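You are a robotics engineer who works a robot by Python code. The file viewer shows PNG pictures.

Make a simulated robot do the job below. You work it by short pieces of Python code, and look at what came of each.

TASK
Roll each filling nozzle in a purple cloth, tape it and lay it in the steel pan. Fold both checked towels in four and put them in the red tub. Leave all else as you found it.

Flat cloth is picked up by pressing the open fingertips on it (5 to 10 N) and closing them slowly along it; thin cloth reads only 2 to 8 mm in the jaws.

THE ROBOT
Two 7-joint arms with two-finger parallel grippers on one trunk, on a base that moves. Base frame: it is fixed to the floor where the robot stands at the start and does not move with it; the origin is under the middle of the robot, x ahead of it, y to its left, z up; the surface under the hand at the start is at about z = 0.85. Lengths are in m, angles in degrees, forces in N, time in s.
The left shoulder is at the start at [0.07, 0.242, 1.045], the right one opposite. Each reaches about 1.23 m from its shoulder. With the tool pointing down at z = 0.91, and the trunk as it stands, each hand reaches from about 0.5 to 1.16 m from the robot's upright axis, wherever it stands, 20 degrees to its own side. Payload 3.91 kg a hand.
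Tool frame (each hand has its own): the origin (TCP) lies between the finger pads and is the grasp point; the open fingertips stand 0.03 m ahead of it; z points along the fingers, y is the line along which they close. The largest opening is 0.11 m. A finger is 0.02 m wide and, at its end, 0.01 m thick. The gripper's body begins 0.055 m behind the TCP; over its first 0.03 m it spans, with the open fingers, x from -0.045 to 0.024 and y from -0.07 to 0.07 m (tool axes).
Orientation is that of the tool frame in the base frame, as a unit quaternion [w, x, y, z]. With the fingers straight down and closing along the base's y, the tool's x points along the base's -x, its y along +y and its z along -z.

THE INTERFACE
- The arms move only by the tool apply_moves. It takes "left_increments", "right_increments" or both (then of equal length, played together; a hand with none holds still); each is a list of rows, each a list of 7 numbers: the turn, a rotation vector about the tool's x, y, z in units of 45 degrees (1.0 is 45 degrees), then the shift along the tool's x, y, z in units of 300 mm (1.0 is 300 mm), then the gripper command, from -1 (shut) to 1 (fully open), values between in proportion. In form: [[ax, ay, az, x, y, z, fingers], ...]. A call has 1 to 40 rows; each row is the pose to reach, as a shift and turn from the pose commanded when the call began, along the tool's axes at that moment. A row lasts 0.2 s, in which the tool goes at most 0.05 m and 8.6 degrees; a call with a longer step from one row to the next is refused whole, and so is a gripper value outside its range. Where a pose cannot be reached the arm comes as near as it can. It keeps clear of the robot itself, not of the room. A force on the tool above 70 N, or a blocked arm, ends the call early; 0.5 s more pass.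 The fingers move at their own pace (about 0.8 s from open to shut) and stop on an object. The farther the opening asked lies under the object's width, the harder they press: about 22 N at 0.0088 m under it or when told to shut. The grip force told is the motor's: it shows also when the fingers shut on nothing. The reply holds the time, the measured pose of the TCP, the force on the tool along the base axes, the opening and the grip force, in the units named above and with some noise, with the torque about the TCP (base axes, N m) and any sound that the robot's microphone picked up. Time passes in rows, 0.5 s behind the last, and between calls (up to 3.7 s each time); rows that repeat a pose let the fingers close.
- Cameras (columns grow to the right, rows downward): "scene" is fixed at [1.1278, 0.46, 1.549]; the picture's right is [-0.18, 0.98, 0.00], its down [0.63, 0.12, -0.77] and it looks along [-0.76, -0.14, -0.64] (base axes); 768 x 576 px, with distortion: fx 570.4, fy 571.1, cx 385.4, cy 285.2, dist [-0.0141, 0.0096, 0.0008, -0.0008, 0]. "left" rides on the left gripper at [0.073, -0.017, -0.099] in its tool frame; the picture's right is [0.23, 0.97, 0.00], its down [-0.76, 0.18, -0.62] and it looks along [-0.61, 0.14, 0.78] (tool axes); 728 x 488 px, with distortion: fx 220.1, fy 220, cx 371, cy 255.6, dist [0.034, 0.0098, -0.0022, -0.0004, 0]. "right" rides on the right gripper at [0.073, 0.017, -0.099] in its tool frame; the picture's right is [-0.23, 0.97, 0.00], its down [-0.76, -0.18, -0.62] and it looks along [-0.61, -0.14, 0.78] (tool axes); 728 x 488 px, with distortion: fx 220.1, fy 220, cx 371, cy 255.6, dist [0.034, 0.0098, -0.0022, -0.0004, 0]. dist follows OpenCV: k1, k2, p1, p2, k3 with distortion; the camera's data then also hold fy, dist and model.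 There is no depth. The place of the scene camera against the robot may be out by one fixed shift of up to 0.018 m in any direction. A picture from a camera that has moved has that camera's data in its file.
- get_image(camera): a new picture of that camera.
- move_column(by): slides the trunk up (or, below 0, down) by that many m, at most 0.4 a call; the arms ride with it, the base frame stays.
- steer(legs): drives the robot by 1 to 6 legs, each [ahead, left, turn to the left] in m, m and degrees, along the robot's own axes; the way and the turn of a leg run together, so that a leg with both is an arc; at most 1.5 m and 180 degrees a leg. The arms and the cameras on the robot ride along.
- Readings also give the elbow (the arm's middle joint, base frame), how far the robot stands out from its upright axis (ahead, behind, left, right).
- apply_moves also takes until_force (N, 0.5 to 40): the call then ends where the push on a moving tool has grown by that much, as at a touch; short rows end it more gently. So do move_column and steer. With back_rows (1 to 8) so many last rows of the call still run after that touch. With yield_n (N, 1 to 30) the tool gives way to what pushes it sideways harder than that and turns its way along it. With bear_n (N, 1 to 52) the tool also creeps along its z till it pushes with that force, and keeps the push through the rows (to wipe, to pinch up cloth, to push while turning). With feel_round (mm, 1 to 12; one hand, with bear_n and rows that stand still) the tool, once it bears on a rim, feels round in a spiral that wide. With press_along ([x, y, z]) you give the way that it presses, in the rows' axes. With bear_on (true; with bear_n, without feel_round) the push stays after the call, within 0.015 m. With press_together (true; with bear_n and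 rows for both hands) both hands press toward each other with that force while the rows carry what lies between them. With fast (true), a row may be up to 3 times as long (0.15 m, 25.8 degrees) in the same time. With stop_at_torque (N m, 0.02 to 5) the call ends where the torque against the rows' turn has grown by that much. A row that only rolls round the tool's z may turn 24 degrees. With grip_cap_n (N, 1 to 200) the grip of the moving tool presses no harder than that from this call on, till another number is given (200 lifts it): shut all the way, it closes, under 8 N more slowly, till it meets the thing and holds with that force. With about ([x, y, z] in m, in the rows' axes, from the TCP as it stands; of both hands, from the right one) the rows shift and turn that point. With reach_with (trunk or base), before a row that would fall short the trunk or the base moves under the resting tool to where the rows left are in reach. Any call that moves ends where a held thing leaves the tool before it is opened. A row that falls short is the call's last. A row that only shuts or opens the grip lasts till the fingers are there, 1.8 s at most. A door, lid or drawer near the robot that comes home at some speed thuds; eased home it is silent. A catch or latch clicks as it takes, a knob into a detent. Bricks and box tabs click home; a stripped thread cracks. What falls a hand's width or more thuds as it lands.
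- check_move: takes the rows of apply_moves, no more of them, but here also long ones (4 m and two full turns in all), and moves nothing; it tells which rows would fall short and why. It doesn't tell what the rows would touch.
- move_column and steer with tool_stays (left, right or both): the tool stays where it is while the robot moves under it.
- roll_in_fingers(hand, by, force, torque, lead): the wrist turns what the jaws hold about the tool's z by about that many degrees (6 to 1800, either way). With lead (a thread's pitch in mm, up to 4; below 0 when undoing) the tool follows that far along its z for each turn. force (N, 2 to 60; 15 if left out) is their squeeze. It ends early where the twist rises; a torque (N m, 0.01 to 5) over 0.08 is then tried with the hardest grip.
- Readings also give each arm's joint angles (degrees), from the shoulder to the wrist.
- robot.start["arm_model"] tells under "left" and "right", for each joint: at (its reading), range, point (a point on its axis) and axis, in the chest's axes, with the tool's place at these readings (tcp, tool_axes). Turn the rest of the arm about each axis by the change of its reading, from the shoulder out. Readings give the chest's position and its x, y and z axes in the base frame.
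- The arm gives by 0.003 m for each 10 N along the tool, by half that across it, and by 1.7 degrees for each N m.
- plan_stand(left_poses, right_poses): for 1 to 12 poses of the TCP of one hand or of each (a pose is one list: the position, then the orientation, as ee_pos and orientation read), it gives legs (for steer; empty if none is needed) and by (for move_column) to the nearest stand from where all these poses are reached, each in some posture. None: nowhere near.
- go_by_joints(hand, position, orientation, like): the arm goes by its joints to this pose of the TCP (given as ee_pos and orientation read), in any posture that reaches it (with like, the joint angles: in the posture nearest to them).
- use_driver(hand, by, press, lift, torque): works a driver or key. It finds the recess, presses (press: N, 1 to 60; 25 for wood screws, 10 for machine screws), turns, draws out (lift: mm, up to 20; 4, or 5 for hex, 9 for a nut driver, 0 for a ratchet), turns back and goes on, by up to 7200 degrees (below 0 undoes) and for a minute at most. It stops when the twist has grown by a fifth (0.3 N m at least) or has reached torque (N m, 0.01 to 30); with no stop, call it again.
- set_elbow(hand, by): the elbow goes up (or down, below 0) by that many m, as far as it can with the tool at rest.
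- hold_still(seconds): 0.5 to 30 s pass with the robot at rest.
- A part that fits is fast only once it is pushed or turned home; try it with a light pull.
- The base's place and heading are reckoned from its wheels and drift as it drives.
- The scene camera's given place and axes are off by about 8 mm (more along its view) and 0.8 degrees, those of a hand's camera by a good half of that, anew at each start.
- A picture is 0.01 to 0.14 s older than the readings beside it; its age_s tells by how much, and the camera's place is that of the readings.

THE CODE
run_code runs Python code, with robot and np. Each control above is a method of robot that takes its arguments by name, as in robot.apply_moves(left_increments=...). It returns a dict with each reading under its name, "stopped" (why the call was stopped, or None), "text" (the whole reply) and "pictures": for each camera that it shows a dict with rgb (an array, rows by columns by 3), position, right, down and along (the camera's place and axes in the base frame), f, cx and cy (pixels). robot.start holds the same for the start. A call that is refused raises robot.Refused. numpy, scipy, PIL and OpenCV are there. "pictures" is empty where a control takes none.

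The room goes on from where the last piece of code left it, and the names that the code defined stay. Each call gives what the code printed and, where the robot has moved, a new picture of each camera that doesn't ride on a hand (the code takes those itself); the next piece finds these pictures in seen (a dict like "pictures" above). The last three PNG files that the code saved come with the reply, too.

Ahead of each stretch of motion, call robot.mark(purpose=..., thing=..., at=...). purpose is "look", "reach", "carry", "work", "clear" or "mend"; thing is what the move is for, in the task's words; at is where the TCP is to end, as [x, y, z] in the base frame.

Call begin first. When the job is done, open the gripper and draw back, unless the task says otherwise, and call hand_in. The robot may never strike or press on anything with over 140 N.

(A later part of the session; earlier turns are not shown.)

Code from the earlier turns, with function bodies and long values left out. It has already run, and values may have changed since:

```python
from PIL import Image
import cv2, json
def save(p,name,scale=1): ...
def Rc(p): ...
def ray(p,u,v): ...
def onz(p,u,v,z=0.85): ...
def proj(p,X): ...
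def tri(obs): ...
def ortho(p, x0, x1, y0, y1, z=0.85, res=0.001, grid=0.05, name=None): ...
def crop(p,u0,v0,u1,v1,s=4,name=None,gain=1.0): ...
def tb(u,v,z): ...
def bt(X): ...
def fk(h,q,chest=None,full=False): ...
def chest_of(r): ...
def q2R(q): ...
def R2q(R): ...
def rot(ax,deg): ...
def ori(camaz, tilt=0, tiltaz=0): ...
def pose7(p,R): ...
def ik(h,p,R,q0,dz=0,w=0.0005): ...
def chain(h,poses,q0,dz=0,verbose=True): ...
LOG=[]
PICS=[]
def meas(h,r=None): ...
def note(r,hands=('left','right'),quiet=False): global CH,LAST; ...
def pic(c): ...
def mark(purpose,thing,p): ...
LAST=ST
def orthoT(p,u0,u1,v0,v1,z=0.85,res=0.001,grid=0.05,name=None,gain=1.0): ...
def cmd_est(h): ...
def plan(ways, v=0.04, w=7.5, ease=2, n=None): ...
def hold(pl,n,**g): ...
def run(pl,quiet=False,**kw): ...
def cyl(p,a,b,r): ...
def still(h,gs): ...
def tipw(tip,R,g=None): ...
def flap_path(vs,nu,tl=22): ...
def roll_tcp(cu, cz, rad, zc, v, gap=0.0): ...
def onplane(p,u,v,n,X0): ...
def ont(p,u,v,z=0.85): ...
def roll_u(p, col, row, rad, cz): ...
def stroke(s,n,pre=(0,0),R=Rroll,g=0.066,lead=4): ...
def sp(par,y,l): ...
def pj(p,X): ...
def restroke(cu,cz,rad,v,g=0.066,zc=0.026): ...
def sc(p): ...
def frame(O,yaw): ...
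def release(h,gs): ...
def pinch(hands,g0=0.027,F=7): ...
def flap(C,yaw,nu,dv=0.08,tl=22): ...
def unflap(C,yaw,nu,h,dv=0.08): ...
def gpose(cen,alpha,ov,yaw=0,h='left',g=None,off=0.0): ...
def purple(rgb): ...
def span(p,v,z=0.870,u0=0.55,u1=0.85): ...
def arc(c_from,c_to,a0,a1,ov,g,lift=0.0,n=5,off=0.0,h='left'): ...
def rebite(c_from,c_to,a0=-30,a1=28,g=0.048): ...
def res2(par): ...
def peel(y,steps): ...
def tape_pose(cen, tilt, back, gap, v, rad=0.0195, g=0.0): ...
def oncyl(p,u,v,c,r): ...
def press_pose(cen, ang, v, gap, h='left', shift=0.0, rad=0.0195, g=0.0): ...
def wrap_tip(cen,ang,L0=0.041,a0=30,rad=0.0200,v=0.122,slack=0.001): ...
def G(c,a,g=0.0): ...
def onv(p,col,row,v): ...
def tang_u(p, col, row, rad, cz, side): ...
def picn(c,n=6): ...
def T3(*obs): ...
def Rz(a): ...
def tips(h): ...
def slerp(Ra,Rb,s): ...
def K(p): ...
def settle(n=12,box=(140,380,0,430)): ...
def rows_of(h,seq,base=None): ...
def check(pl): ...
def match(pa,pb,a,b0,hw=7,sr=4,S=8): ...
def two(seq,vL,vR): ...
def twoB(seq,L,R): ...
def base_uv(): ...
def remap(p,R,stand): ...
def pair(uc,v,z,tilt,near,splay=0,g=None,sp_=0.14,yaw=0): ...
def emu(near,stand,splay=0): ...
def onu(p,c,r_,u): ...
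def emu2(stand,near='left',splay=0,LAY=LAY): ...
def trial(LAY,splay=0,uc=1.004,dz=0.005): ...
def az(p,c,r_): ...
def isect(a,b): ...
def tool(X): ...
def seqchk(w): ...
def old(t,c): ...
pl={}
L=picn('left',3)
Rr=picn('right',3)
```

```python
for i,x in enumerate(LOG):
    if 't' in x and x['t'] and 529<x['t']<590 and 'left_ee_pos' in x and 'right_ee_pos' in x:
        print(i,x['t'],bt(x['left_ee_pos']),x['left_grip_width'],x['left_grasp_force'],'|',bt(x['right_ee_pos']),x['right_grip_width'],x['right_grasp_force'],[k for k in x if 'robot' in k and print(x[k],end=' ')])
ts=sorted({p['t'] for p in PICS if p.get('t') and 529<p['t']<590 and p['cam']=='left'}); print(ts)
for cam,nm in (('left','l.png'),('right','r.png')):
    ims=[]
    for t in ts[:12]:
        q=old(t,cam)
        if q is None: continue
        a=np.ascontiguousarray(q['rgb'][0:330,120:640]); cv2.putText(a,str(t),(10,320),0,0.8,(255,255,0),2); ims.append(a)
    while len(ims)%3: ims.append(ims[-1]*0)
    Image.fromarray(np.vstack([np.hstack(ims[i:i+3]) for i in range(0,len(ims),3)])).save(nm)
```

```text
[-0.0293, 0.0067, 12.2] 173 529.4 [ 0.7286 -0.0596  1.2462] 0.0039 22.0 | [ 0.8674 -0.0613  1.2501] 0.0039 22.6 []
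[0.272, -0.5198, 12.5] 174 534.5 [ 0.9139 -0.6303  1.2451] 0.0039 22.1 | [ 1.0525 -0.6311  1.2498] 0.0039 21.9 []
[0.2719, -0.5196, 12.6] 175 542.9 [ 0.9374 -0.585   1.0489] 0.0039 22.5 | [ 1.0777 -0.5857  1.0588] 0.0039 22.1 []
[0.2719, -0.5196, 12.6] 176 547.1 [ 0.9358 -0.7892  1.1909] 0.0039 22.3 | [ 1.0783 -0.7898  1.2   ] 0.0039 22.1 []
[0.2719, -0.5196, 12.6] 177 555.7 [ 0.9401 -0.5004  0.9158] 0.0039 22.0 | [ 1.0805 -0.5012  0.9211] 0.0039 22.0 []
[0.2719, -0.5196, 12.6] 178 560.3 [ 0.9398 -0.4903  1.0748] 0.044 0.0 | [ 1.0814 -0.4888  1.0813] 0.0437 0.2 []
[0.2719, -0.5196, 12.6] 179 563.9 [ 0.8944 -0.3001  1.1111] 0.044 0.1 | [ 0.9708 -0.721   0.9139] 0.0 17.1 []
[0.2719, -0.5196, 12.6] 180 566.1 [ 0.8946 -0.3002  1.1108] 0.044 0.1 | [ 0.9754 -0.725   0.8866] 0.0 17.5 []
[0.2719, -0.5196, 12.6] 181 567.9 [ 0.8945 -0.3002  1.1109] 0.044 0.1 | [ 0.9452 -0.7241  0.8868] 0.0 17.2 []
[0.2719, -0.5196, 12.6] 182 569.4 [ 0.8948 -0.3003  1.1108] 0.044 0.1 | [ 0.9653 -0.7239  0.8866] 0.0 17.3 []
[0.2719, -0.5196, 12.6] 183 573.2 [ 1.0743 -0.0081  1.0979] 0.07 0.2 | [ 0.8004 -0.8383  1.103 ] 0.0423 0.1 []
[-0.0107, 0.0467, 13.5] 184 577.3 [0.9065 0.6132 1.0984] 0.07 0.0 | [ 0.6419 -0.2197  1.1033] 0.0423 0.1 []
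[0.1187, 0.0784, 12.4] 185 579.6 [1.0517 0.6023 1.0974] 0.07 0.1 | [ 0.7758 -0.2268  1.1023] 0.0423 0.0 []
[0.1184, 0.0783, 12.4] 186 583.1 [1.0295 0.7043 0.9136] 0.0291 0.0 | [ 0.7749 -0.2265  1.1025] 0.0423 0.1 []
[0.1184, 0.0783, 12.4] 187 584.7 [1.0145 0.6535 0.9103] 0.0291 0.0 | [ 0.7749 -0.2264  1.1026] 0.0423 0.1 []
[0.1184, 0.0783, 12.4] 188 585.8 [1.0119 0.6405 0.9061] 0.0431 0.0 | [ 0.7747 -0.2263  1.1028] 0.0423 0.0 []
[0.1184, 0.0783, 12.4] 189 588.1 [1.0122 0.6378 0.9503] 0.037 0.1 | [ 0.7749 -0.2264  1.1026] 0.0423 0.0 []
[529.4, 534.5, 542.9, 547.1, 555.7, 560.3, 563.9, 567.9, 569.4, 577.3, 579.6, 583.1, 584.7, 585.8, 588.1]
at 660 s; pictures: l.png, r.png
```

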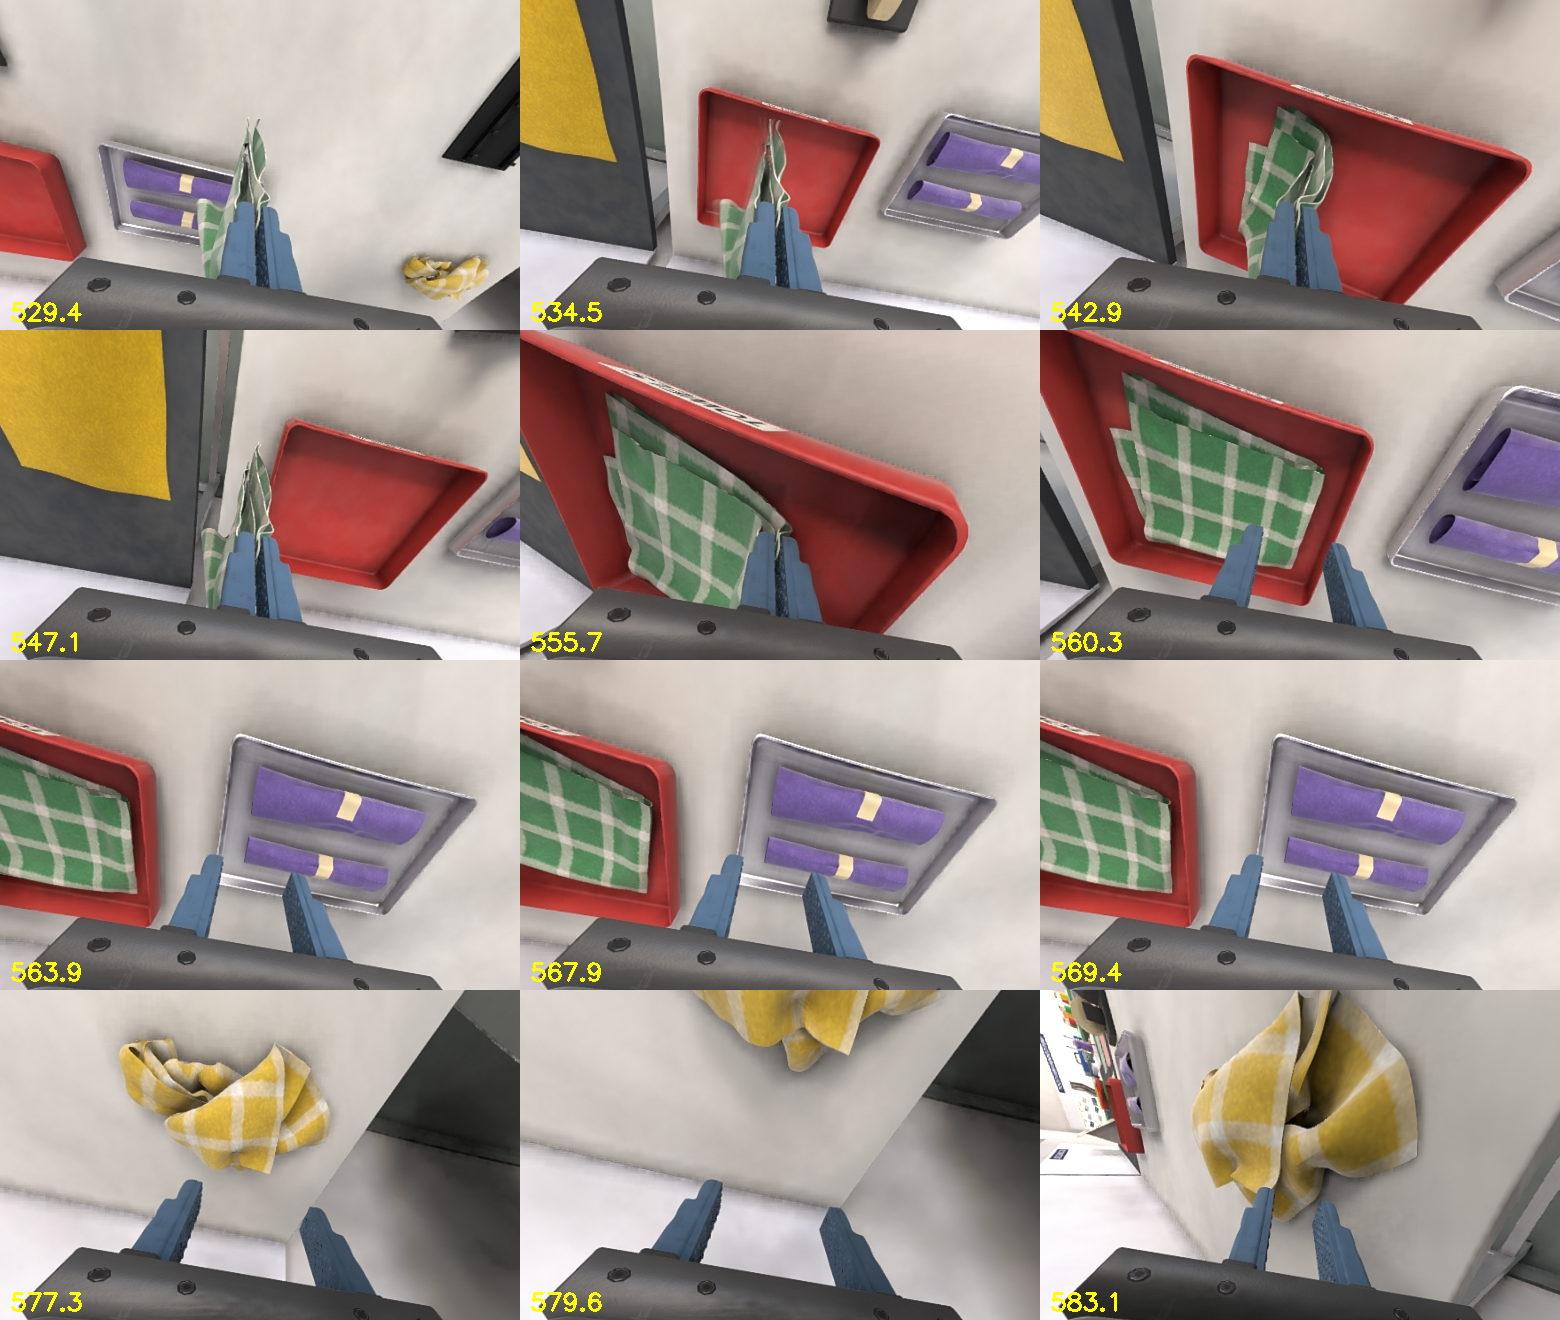

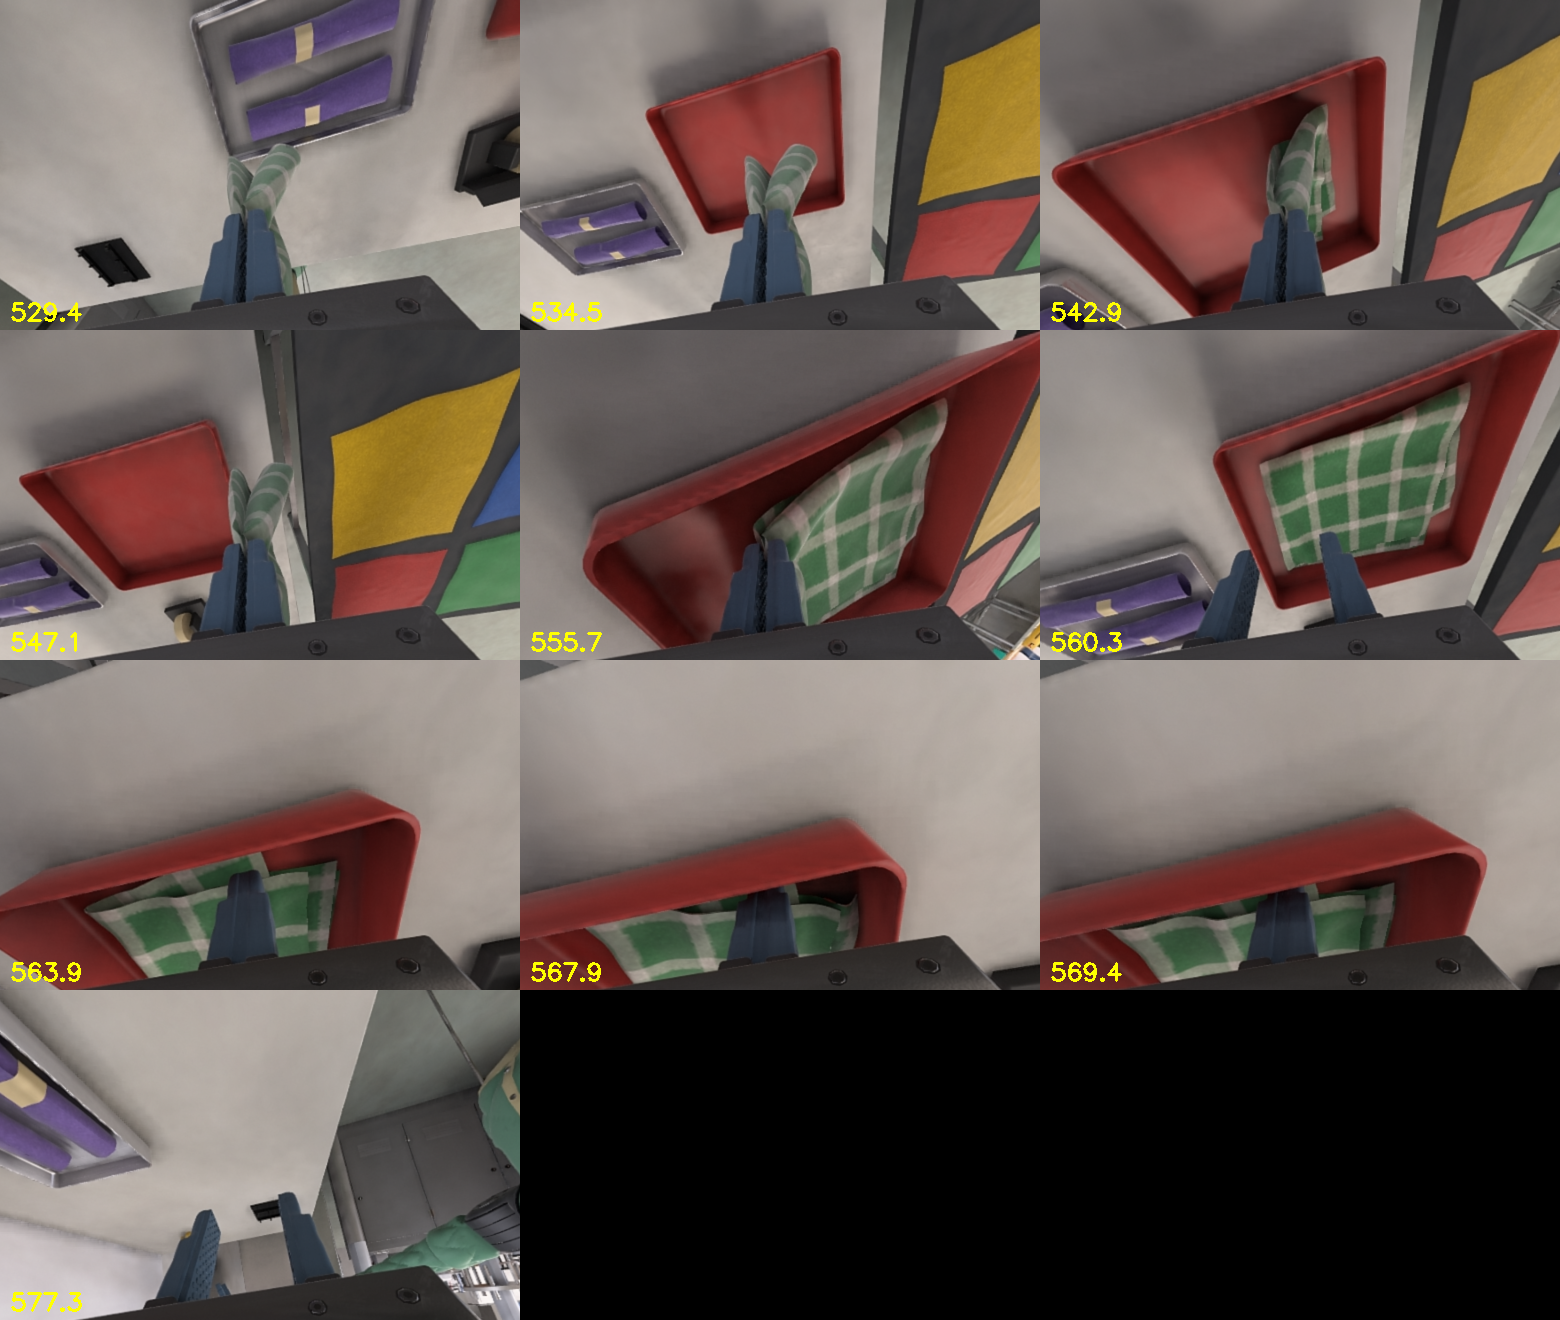

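```python
def trial2(LAY,uc=1.005,splay=0,sp_=0.131,dz=0.0,yaw=0):
    w={'left':[],'right':[]}
    for x in LAY:
        for h,y in pair(uc,x[0],x[1],x[2],'left',splay,x[3] if len(x)>3 else 0.0,sp_=sp_,yaw=yaw).items():
            w[h].append((y[0]+np.array([0,0,dz if h=='right' else -dz]),y[1],y[2]))
    return w
LAY=[(-0.785,1.19,0),(-0.795,1.10,0),(-0.745,1.085,6),(-0.69,1.05,14),(-0.635,1.005,22),(-0.585,0.96,30),(-0.545,0.922,38),(-0.525,0.902,43),(-0.512,0.893,45),(-0.48,0.925,45),(-0.47,1.0,30)]
for stand in [(0.155,-0.575,0),(0.155,-0.62,0),(0.155,-0.53,0)]:
  for splay in (0,3):
    ww=trial2(LAY,splay=splay)
    ww={h:[(*remap(x[0],x[1],stand),0.0) for x in ww[h]] for h in ww}
    print(stand,splay,end=': '); seqchk(ww)
```

```text
(0.155, -0.575, 0) 0: left hand would fall short: row 1, 2 (row 1: the arm would meet the other arm; short by 0.041 m and 1.0 degrees; another posture of the arm reaches the last pose; with reach_with the robot looks for a place from which the rows are in reach)
right hand would fall short: row 2, 3 (row 2: the arm would meet the other arm; short by 0.006 m and 0.0 degrees; another posture of the arm reaches the last pose; with reach_with the robot looks for a place from which the rows are in reach)
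(0.155, -0.575, 0) 3: every row is in reach
(0.155, -0.62, 0) 0: left hand would fall short: row 1, 2 (row 1: the arm would meet the other arm; short by 0.025 m and 0.0 degrees; another posture of the arm reaches the last pose; with reach_with the robot looks for a place from which the rows are in reach)
right hand would fall short: row 3 (row 3: the arm would meet the other arm; short by 0.039 m and 4.0 degrees; another posture of the arm reaches the last pose; with reach_with the robot looks for a place from which the rows are in reach)
(0.155, -0.62, 0) 3: every row is in reach
(0.155, -0.53, 0) 0: left hand would fall short: row 1, 2, 3 (row 1: the arm would meet the other arm; short by 0.07 m and 1.0 degrees; another posture of the arm reaches the last pose; with reach_with the robot looks for a place from which the rows are in reach)
right hand would fall short: row 2, 3 (row 2: the arm would meet the other arm; short by 0.017 m and 0.0 degrees; another posture of the arm reaches the last pose; with reach_with the robot looks for a place from which the rows are in reach)
(0.155, -0.53, 0) 3: left hand would fall short: row 1, 2 (row 1: the arm would meet the other arm; short by 0.024 m and 0.0 degrees; another posture of the arm reaches the last pose; with reach_with the robot looks for a place from which the rows are in reach)
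right hand would fall short: row 2, 3 (row 2: the arm would meet the other arm; short by 0.007 m and 0.0 degrees; another posture of the arm reaches the last pose; with reach_with the robot looks for a place from which the rows are in reach)
at 660 s; pictures: scene
```

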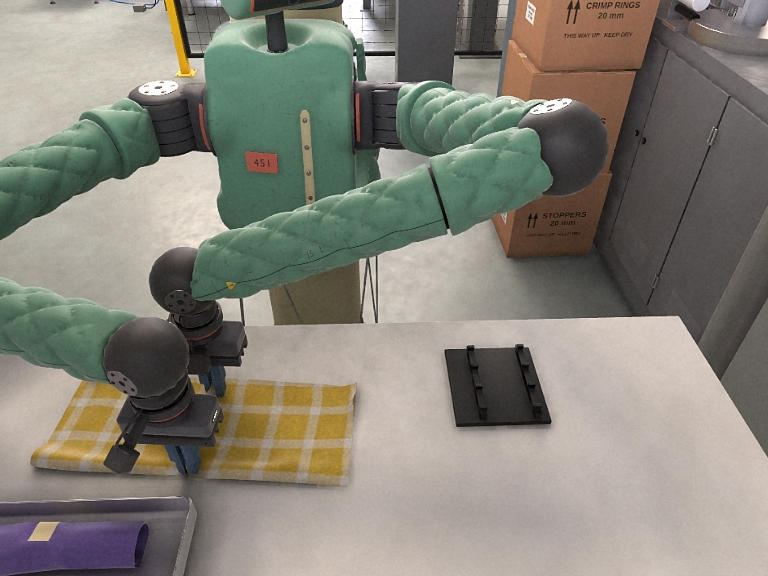

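```python
tl,tr=tips('left'),tips('right'); c0=(tl+tr)/2; print(tl,tr,np.linalg.norm(tl-tr))
w={'left':[],'right':[]}
for uc,v_,z_,yaw,spl in [(c0[0],c0[1],0.93,-4,0),(c0[0]+0.004,c0[1]-0.002,1.06,-3.5,1),(0.755,-0.085,1.16,-1.5,2.5),(0.837,-0.168,1.19,0.8,3)]:
    for h,y in pair(uc,v_,z_,0,'left',spl,0.0,sp_=0.131,yaw=yaw).items(): w[h].append(y)
pl=plan(w,v=[0.016,0.022,0.026,0.026],w=6,ease=3)
if check(pl):
    mark('work','yellow checked towel: second fold, lift it by the mid-line',tb(*pl['right'][-1][0]))
    r=run(pl)
    settle(box=(200,520,0,300))
    S=picn('scene'); L=picn('left'); save(L,'l.png',1.5)
    Rr=picn('right'); save(Rr,'r.png',1.5)
    print(tips('left'),tips('right'))
```

```text
[ 0.6297 -0.0213  0.8534] [ 0.76   -0.0303  0.8527] 0.1306250513238991
24 rows; left hand would fall short: row 23 (row 23: the arm would meet the other arm; short by 0.009 m and 0.0 degrees; another posture of the arm reaches the last pose; with reach_with the robot looks for a place from which the rows are in reach)
at 660 s; pictures: scene
```

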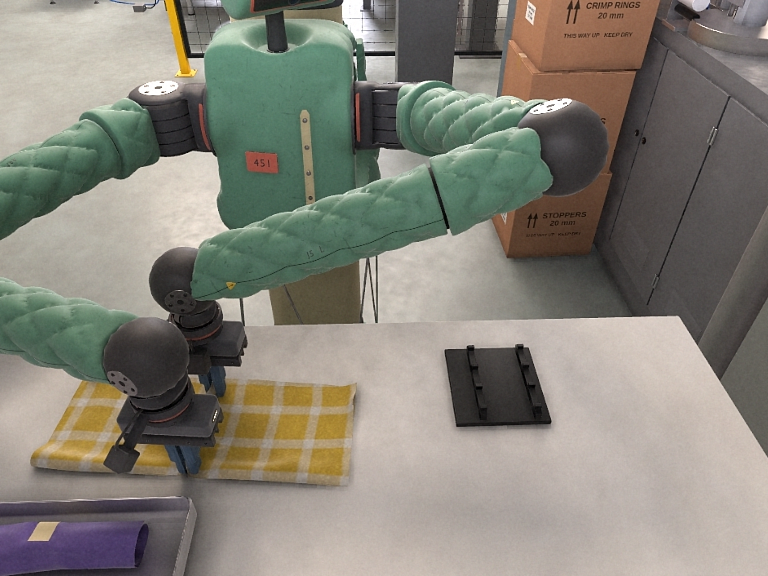

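```python
ww=trial2(LAY,splay=4.5); stand=(0.155,-0.61,0)
seqchk({h:[(*remap(x[0],x[1],stand),0.0) for x in ww[h]] for h in ww})
w={'left':[],'right':[]}
for uc,v_,z_,yaw,spl in [(c0[0],c0[1],0.93,-4,0),(c0[0]+0.004,c0[1]-0.002,1.06,-3.5,1.5),(0.755,-0.07,1.16,-1.5,3.5),(0.838,-0.125,1.19,0.8,4.5)]:
    for h,y in pair(uc,v_,z_,0,'left',spl,0.0,sp_=0.131,yaw=yaw).items(): w[h].append(y)
pl=plan(w,v=[0.016,0.022,0.026,0.026],w=6,ease=3)
if check(pl):
    mark('work','yellow checked towel: second fold, lift it by the mid-line',tb(*pl['right'][-1][0]))
    r=run(pl)
    settle(box=(200,520,0,300))
    S=picn('scene'); L=picn('left'); save(L,'l.png',1.5)
    Rr=picn('right'); save(Rr,'r.png',1.5)
    print(tips('left'),tips('right'))
```

```text
every row is in reach
23 rows; every row is in reach
t 665.4 stopped: None
  left uvz [ 0.7711 -0.1278  1.2188] F(uvz) [-0.1  0.  -0.7] w 0.0042 gf 22.3 q [124.   6. -99.  73. 119. -94.  66.]
  right uvz [ 0.9054 -0.1236  1.2202] F(uvz) [-0.6 -0.1  0.2] w 0.0042 gf 22.2 q [118.  25. -99.  63. -67. 108.  39.]
   ["left joints allow a turn about the tool's z of: [190.0, -40.0]", "right joints allow a turn about the tool's z of: [130.0, -210.0]"]
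665.4 0; [ 0.7734 -0.1276  1.1889] [ 0.9031 -0.1238  1.1903]
at 666 s; pictures: scene, l.png, r.png
```

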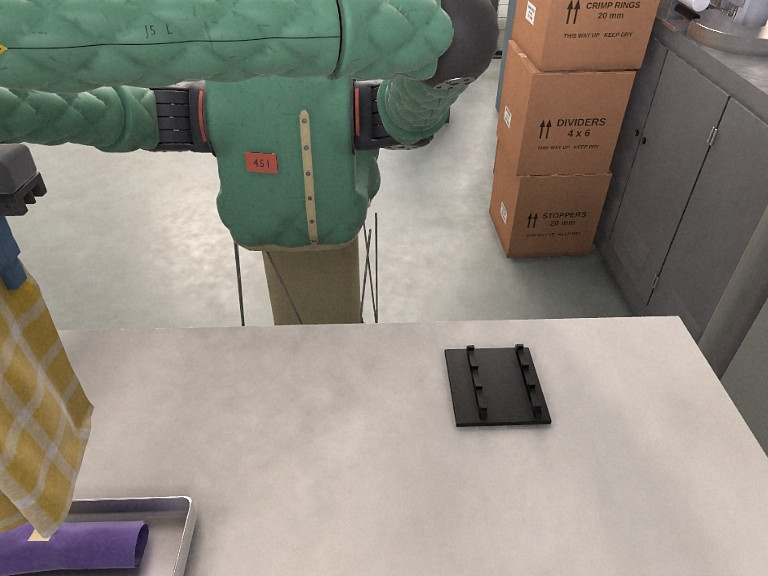

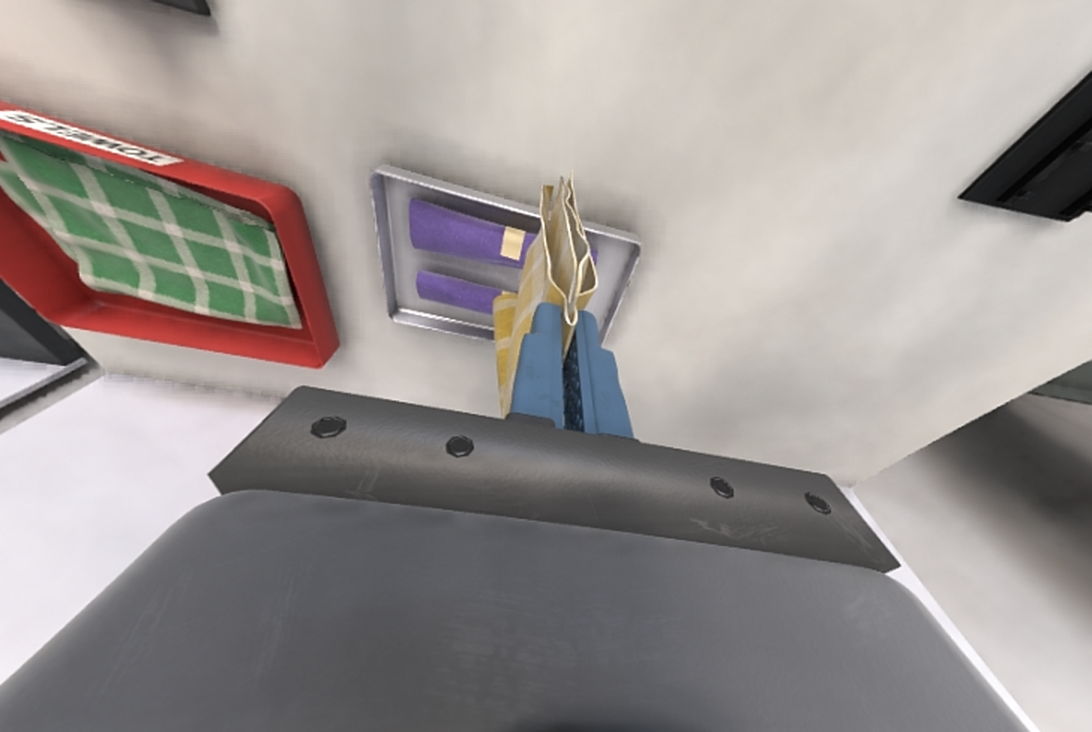

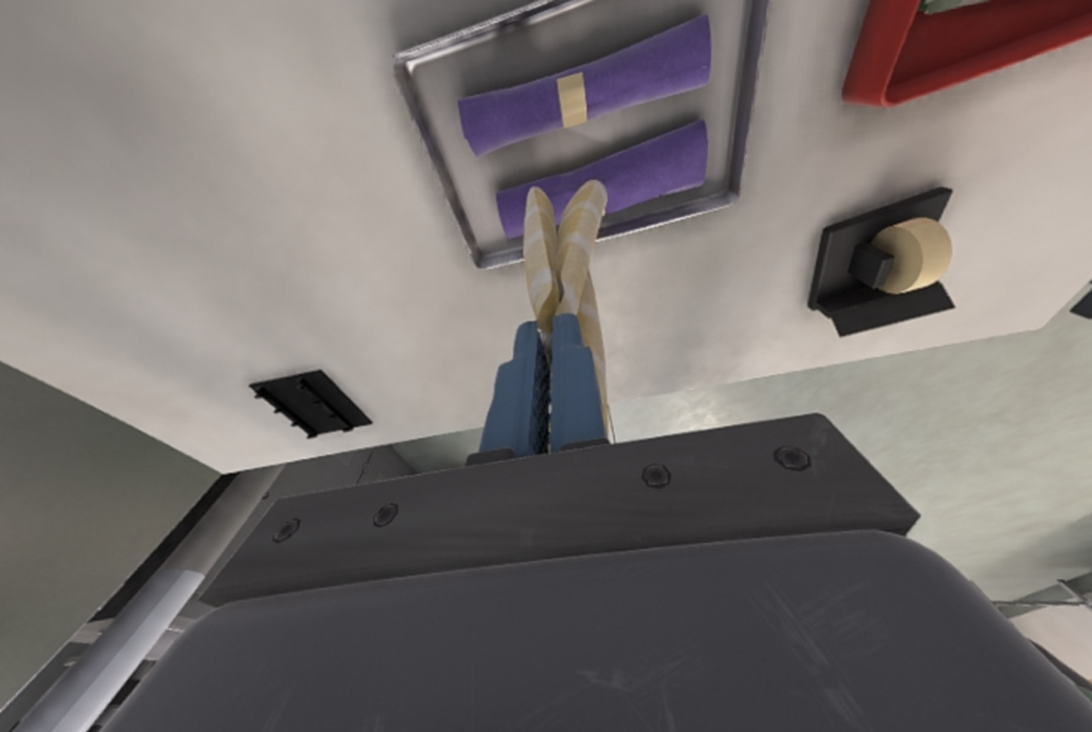

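```python
u0,v0,h0=base_uv(); du,dv=0.155-u0,-0.61-v0; a=np.radians(h0)
leg=[float(du*np.cos(a)+dv*np.sin(a)),float(-du*np.sin(a)+dv*np.cos(a)),float(-h0)]; print(leg)
print([ (k,LAST[k]) for k in LAST if 'stands' in k or 'elbow' in k])
mark('carry','yellow checked towel: to the red tub',tb(1.07,-0.775,1.22))
r=robot.steer(legs=[leg]); note(r); print(base_uv())
L=picn('left'); save(L,'l.png',1.5)
Rr=picn('right'); save(Rr,'r.png',1.5)
print(tips('left'),tips('right'))
```

```text
[0.15854664018397974, -0.652250729886778, -0.8000000000000007]
[('left_elbow', [0.431, 0.411, 1.349]), ('right_elbow', [0.582, -0.28, 1.283]), ('stands out', [1.02, 0.27, 0.35, 0.53])]
t 670.4 stopped: None
  left uvz [ 0.9371 -0.7881  1.2189] F(uvz) [-0.2  0.4 -0.8] w 0.0042 gf 22.7 q [124.   6. -99.  74. 119. -94.  66.]
  right uvz [ 1.0712 -0.7837  1.2209] F(uvz) [-0.6 -0.2  0. ] w 0.0042 gf 22.1 q [118.  25. -99.  63. -67. 108.  39.]
(np.float64(0.15273270137902406), np.float64(-0.6275488362904244), 0.9000000000000004)
[ 0.9394 -0.7879  1.189 ] [ 1.0688 -0.7839  1.191 ]
at 671 s; pictures: scene, l.png, r.png
```

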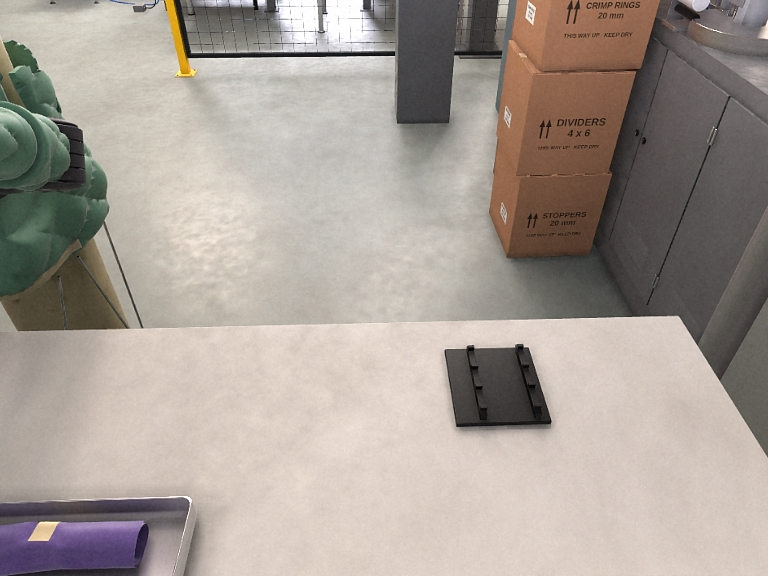

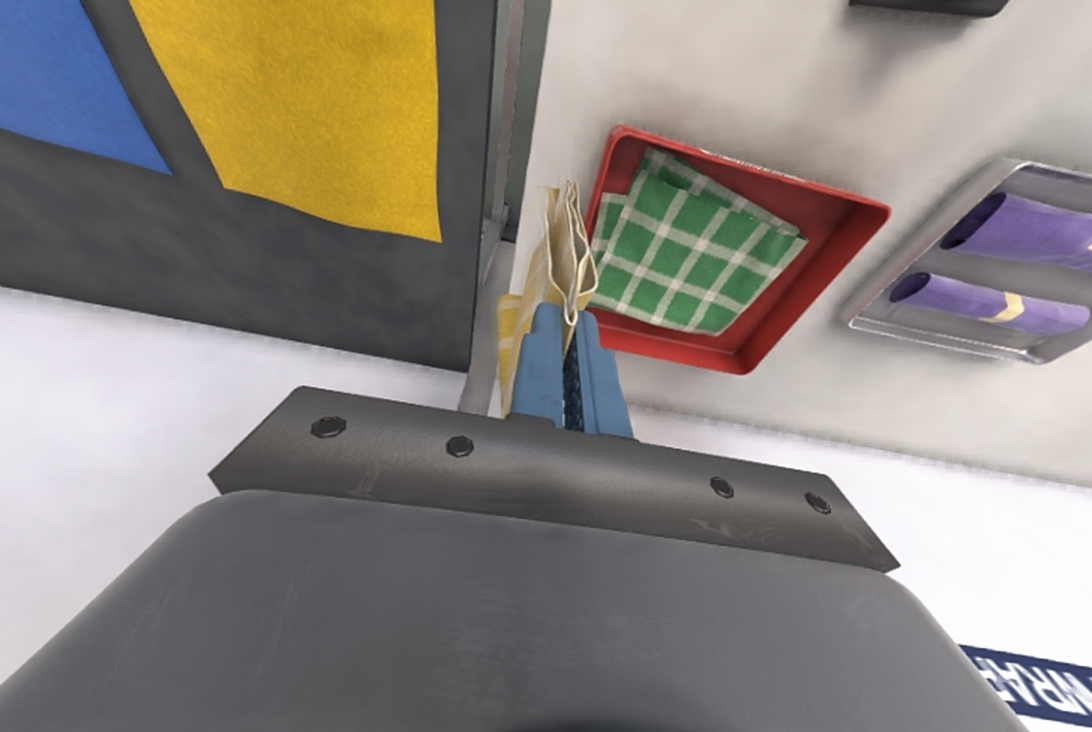

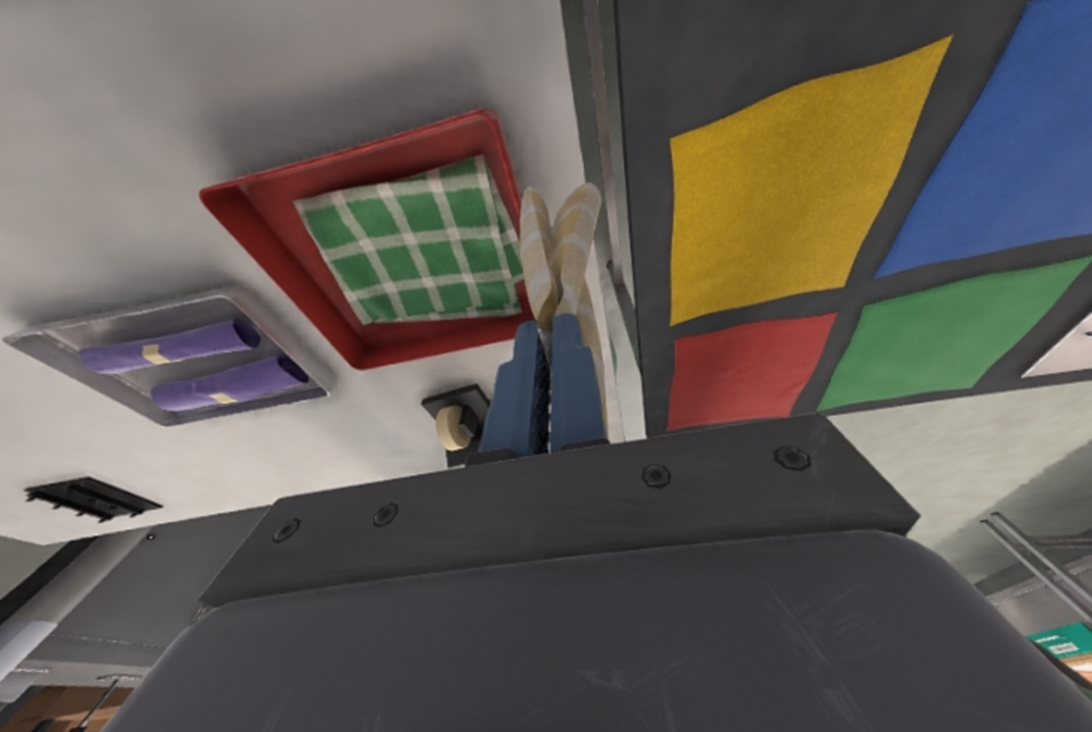

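```python
crop(L,320,70,610,270,5,'l.png'); crop(Rr,120,60,410,260,5,'r.png',gain=1.5)
a=orthoT(L,0.84,1.18,-0.85,-0.39,0.905,0.0007,0.05,'a.png'); b=orthoT(Rr,0.84,1.18,-0.85,-0.39,0.905,0.0007,0.05,'b.png',gain=1.5)
c=orthoT(L,0.84,1.18,-0.85,-0.39,0.86,0.0007,0.05,'c.png'); d=orthoT(Rr,0.84,1.18,-0.85,-0.39,0.86,0.0007,0.05,'d.png',gain=1.5)
I=[np.array(Image.open(n+'.png')) for n in 'abcd']
Image.fromarray(np.vstack([np.hstack(I[:2]),np.hstack(I[2:])])).save('s.png')
crop(L,320,70,610,270,5,'l.png'); crop(Rr,120,60,410,260,5,'r.png',gain=1.5)
```

```text
at 671 s; pictures: s.png, l.png, r.png
```

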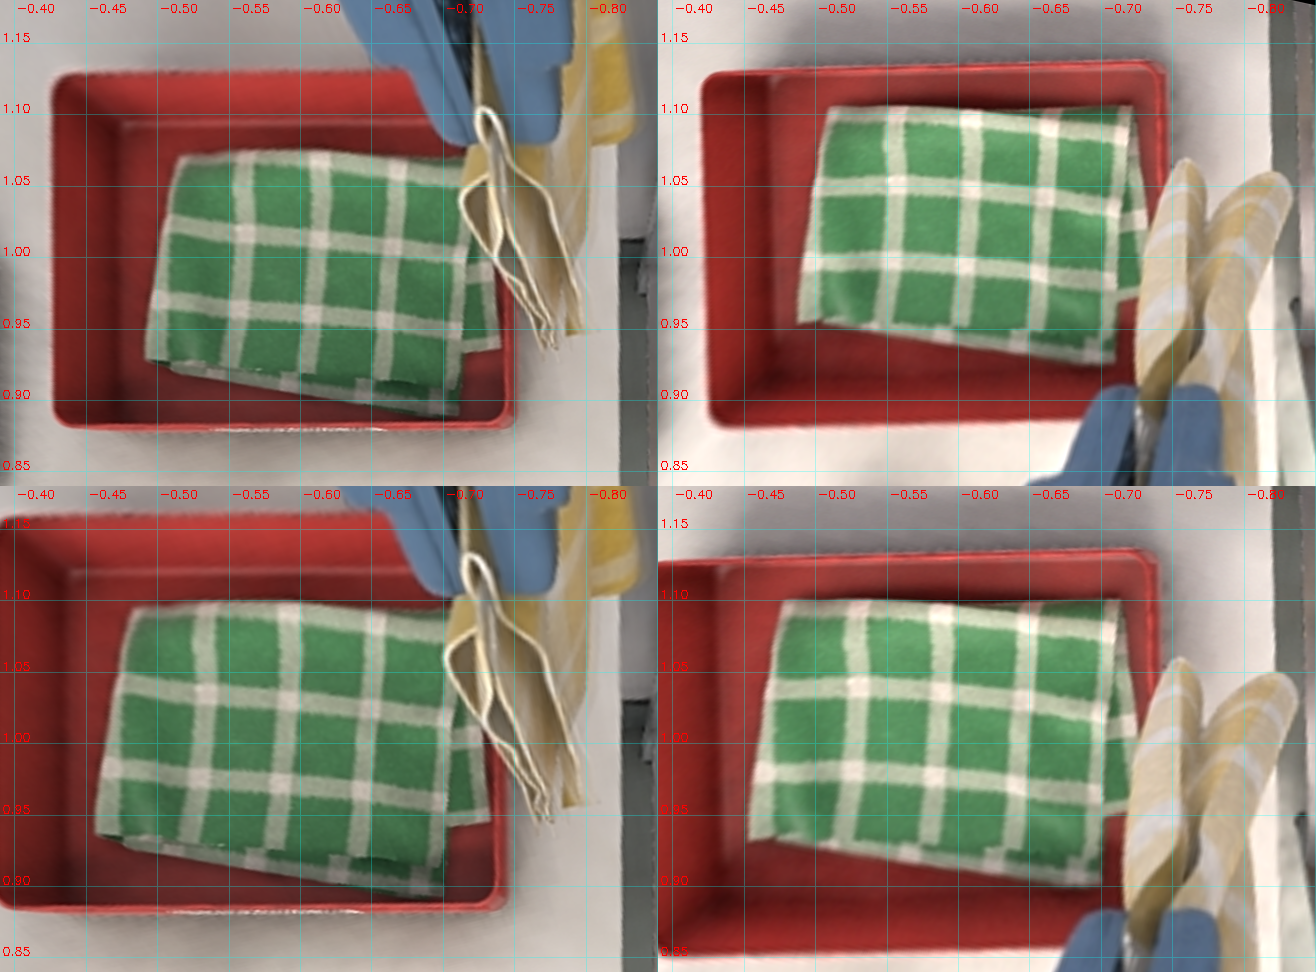

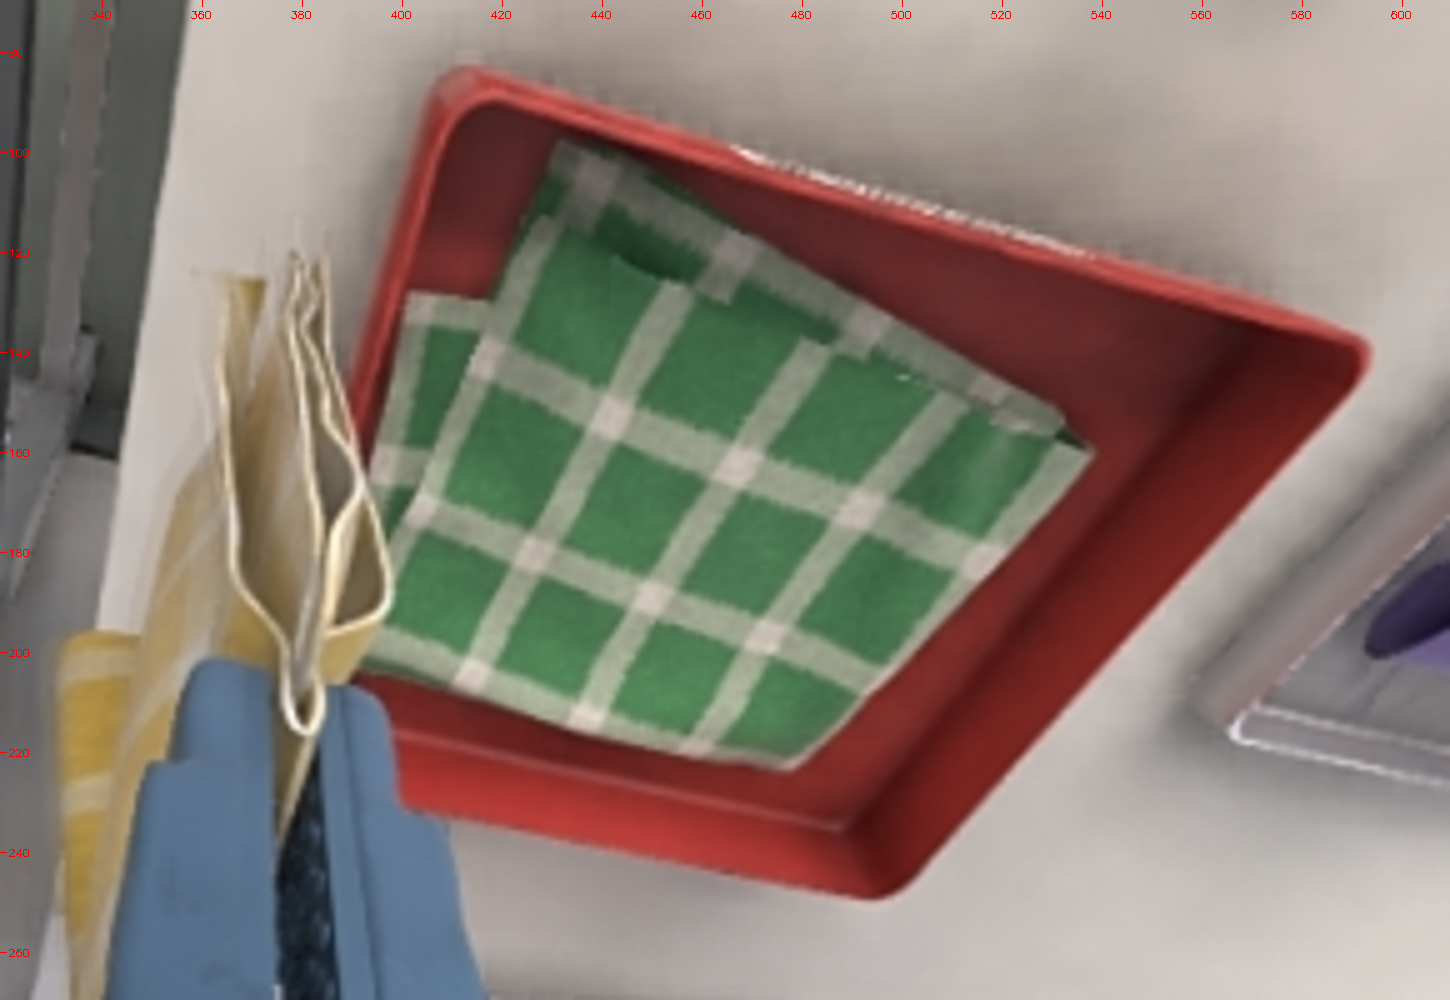

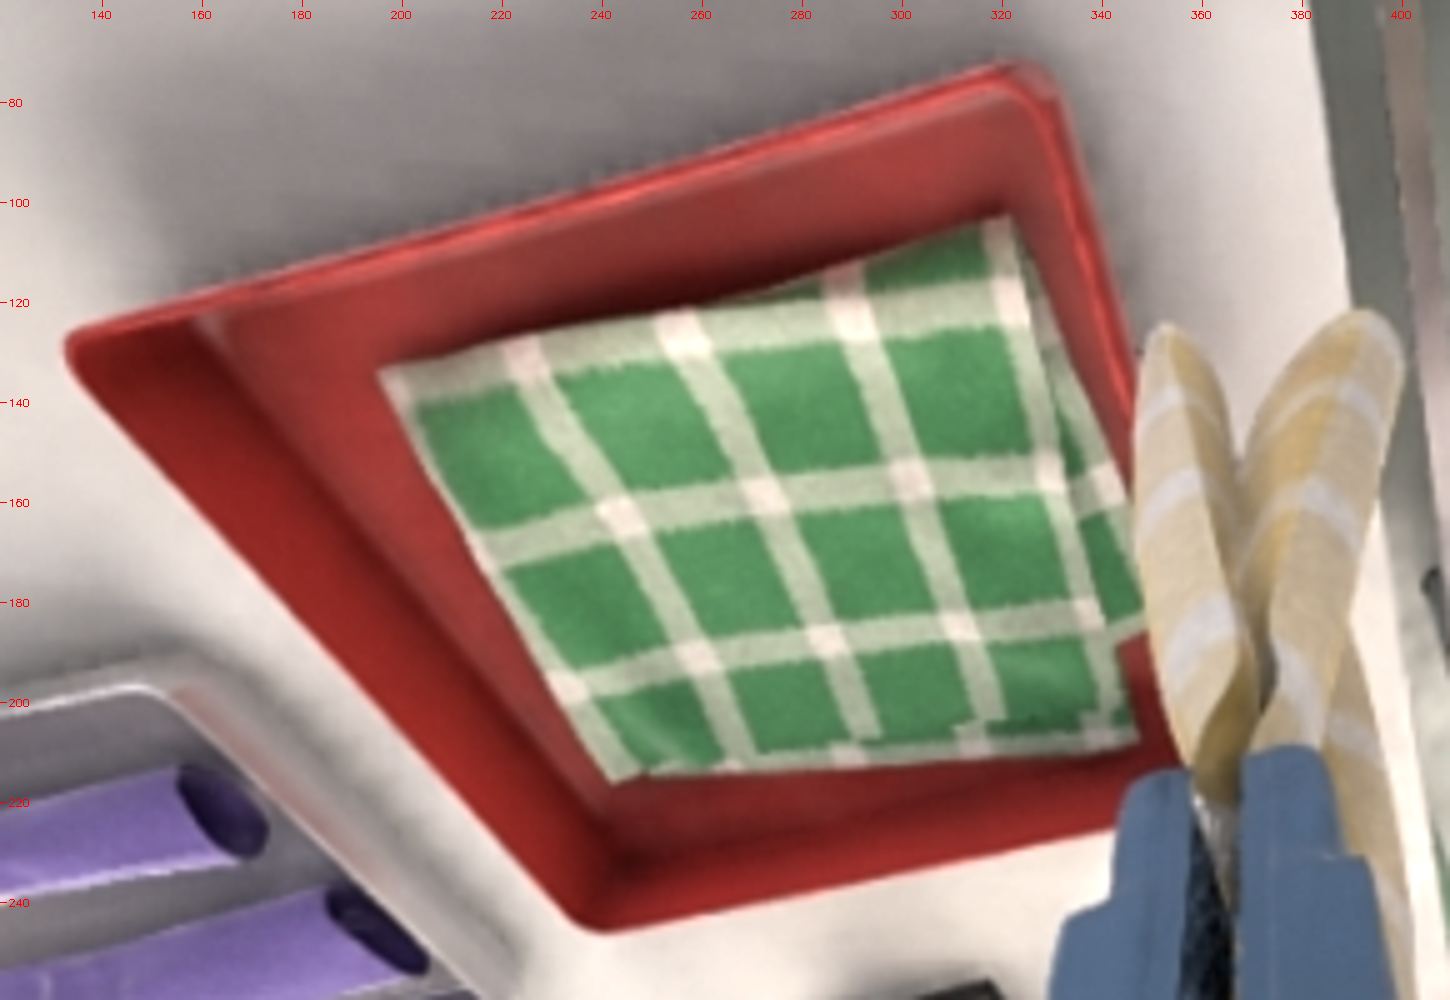

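```python
LAY=[(-0.794,1.135,0),(-0.788,1.097,0),(-0.745,1.085,6),(-0.69,1.058,14),(-0.635,1.018,22),(-0.583,0.969,30),(-0.536,0.925,38),(-0.513,0.903,43),(-0.500,0.893,45)]
ww=trial2(LAY,uc=1.006,splay=4.5,sp_=0.131)
pl=plan(ww,v=[0.02,0.016,0.016,0.016,0.016,0.016,0.014,0.012,0.008],w=5)
if check(pl):
    mark('carry','yellow checked towel: lay it in the red tub',tb(*pl['right'][-1][0]))
    r=run(pl)
    L=picn('left'); save(L,'l.png',1.5)
    Rr=picn('right'); save(Rr,'r.png',1.5)
    print(tips('left'),tips('right'))
```

```text
34 rows; every row is in reach
t 678.4 stopped: None
  left uvz [ 0.9379 -0.4763  0.9133] F(uvz) [ 0.7 -1.1 -1.6] w 0.0042 gf 21.9 q [ 94.  52. -94. 105. 120. -51.  44.]
  right uvz [ 1.074  -0.4764  0.9141] F(uvz) [-1.9  0.3  0.7] w 0.0042 gf 21.6 q [ 103.  -14. -122.   42.  -81.  114.   48.]
   ["left joints allow a turn about the tool's z of: [200.0, -70.0]", "right joints allow a turn about the tool's z of: [120.0, -210.0]"]
[ 0.9403 -0.4975  0.8922] [ 1.0716 -0.4976  0.893 ]
at 678 s; pictures: scene, l.png, r.png
```

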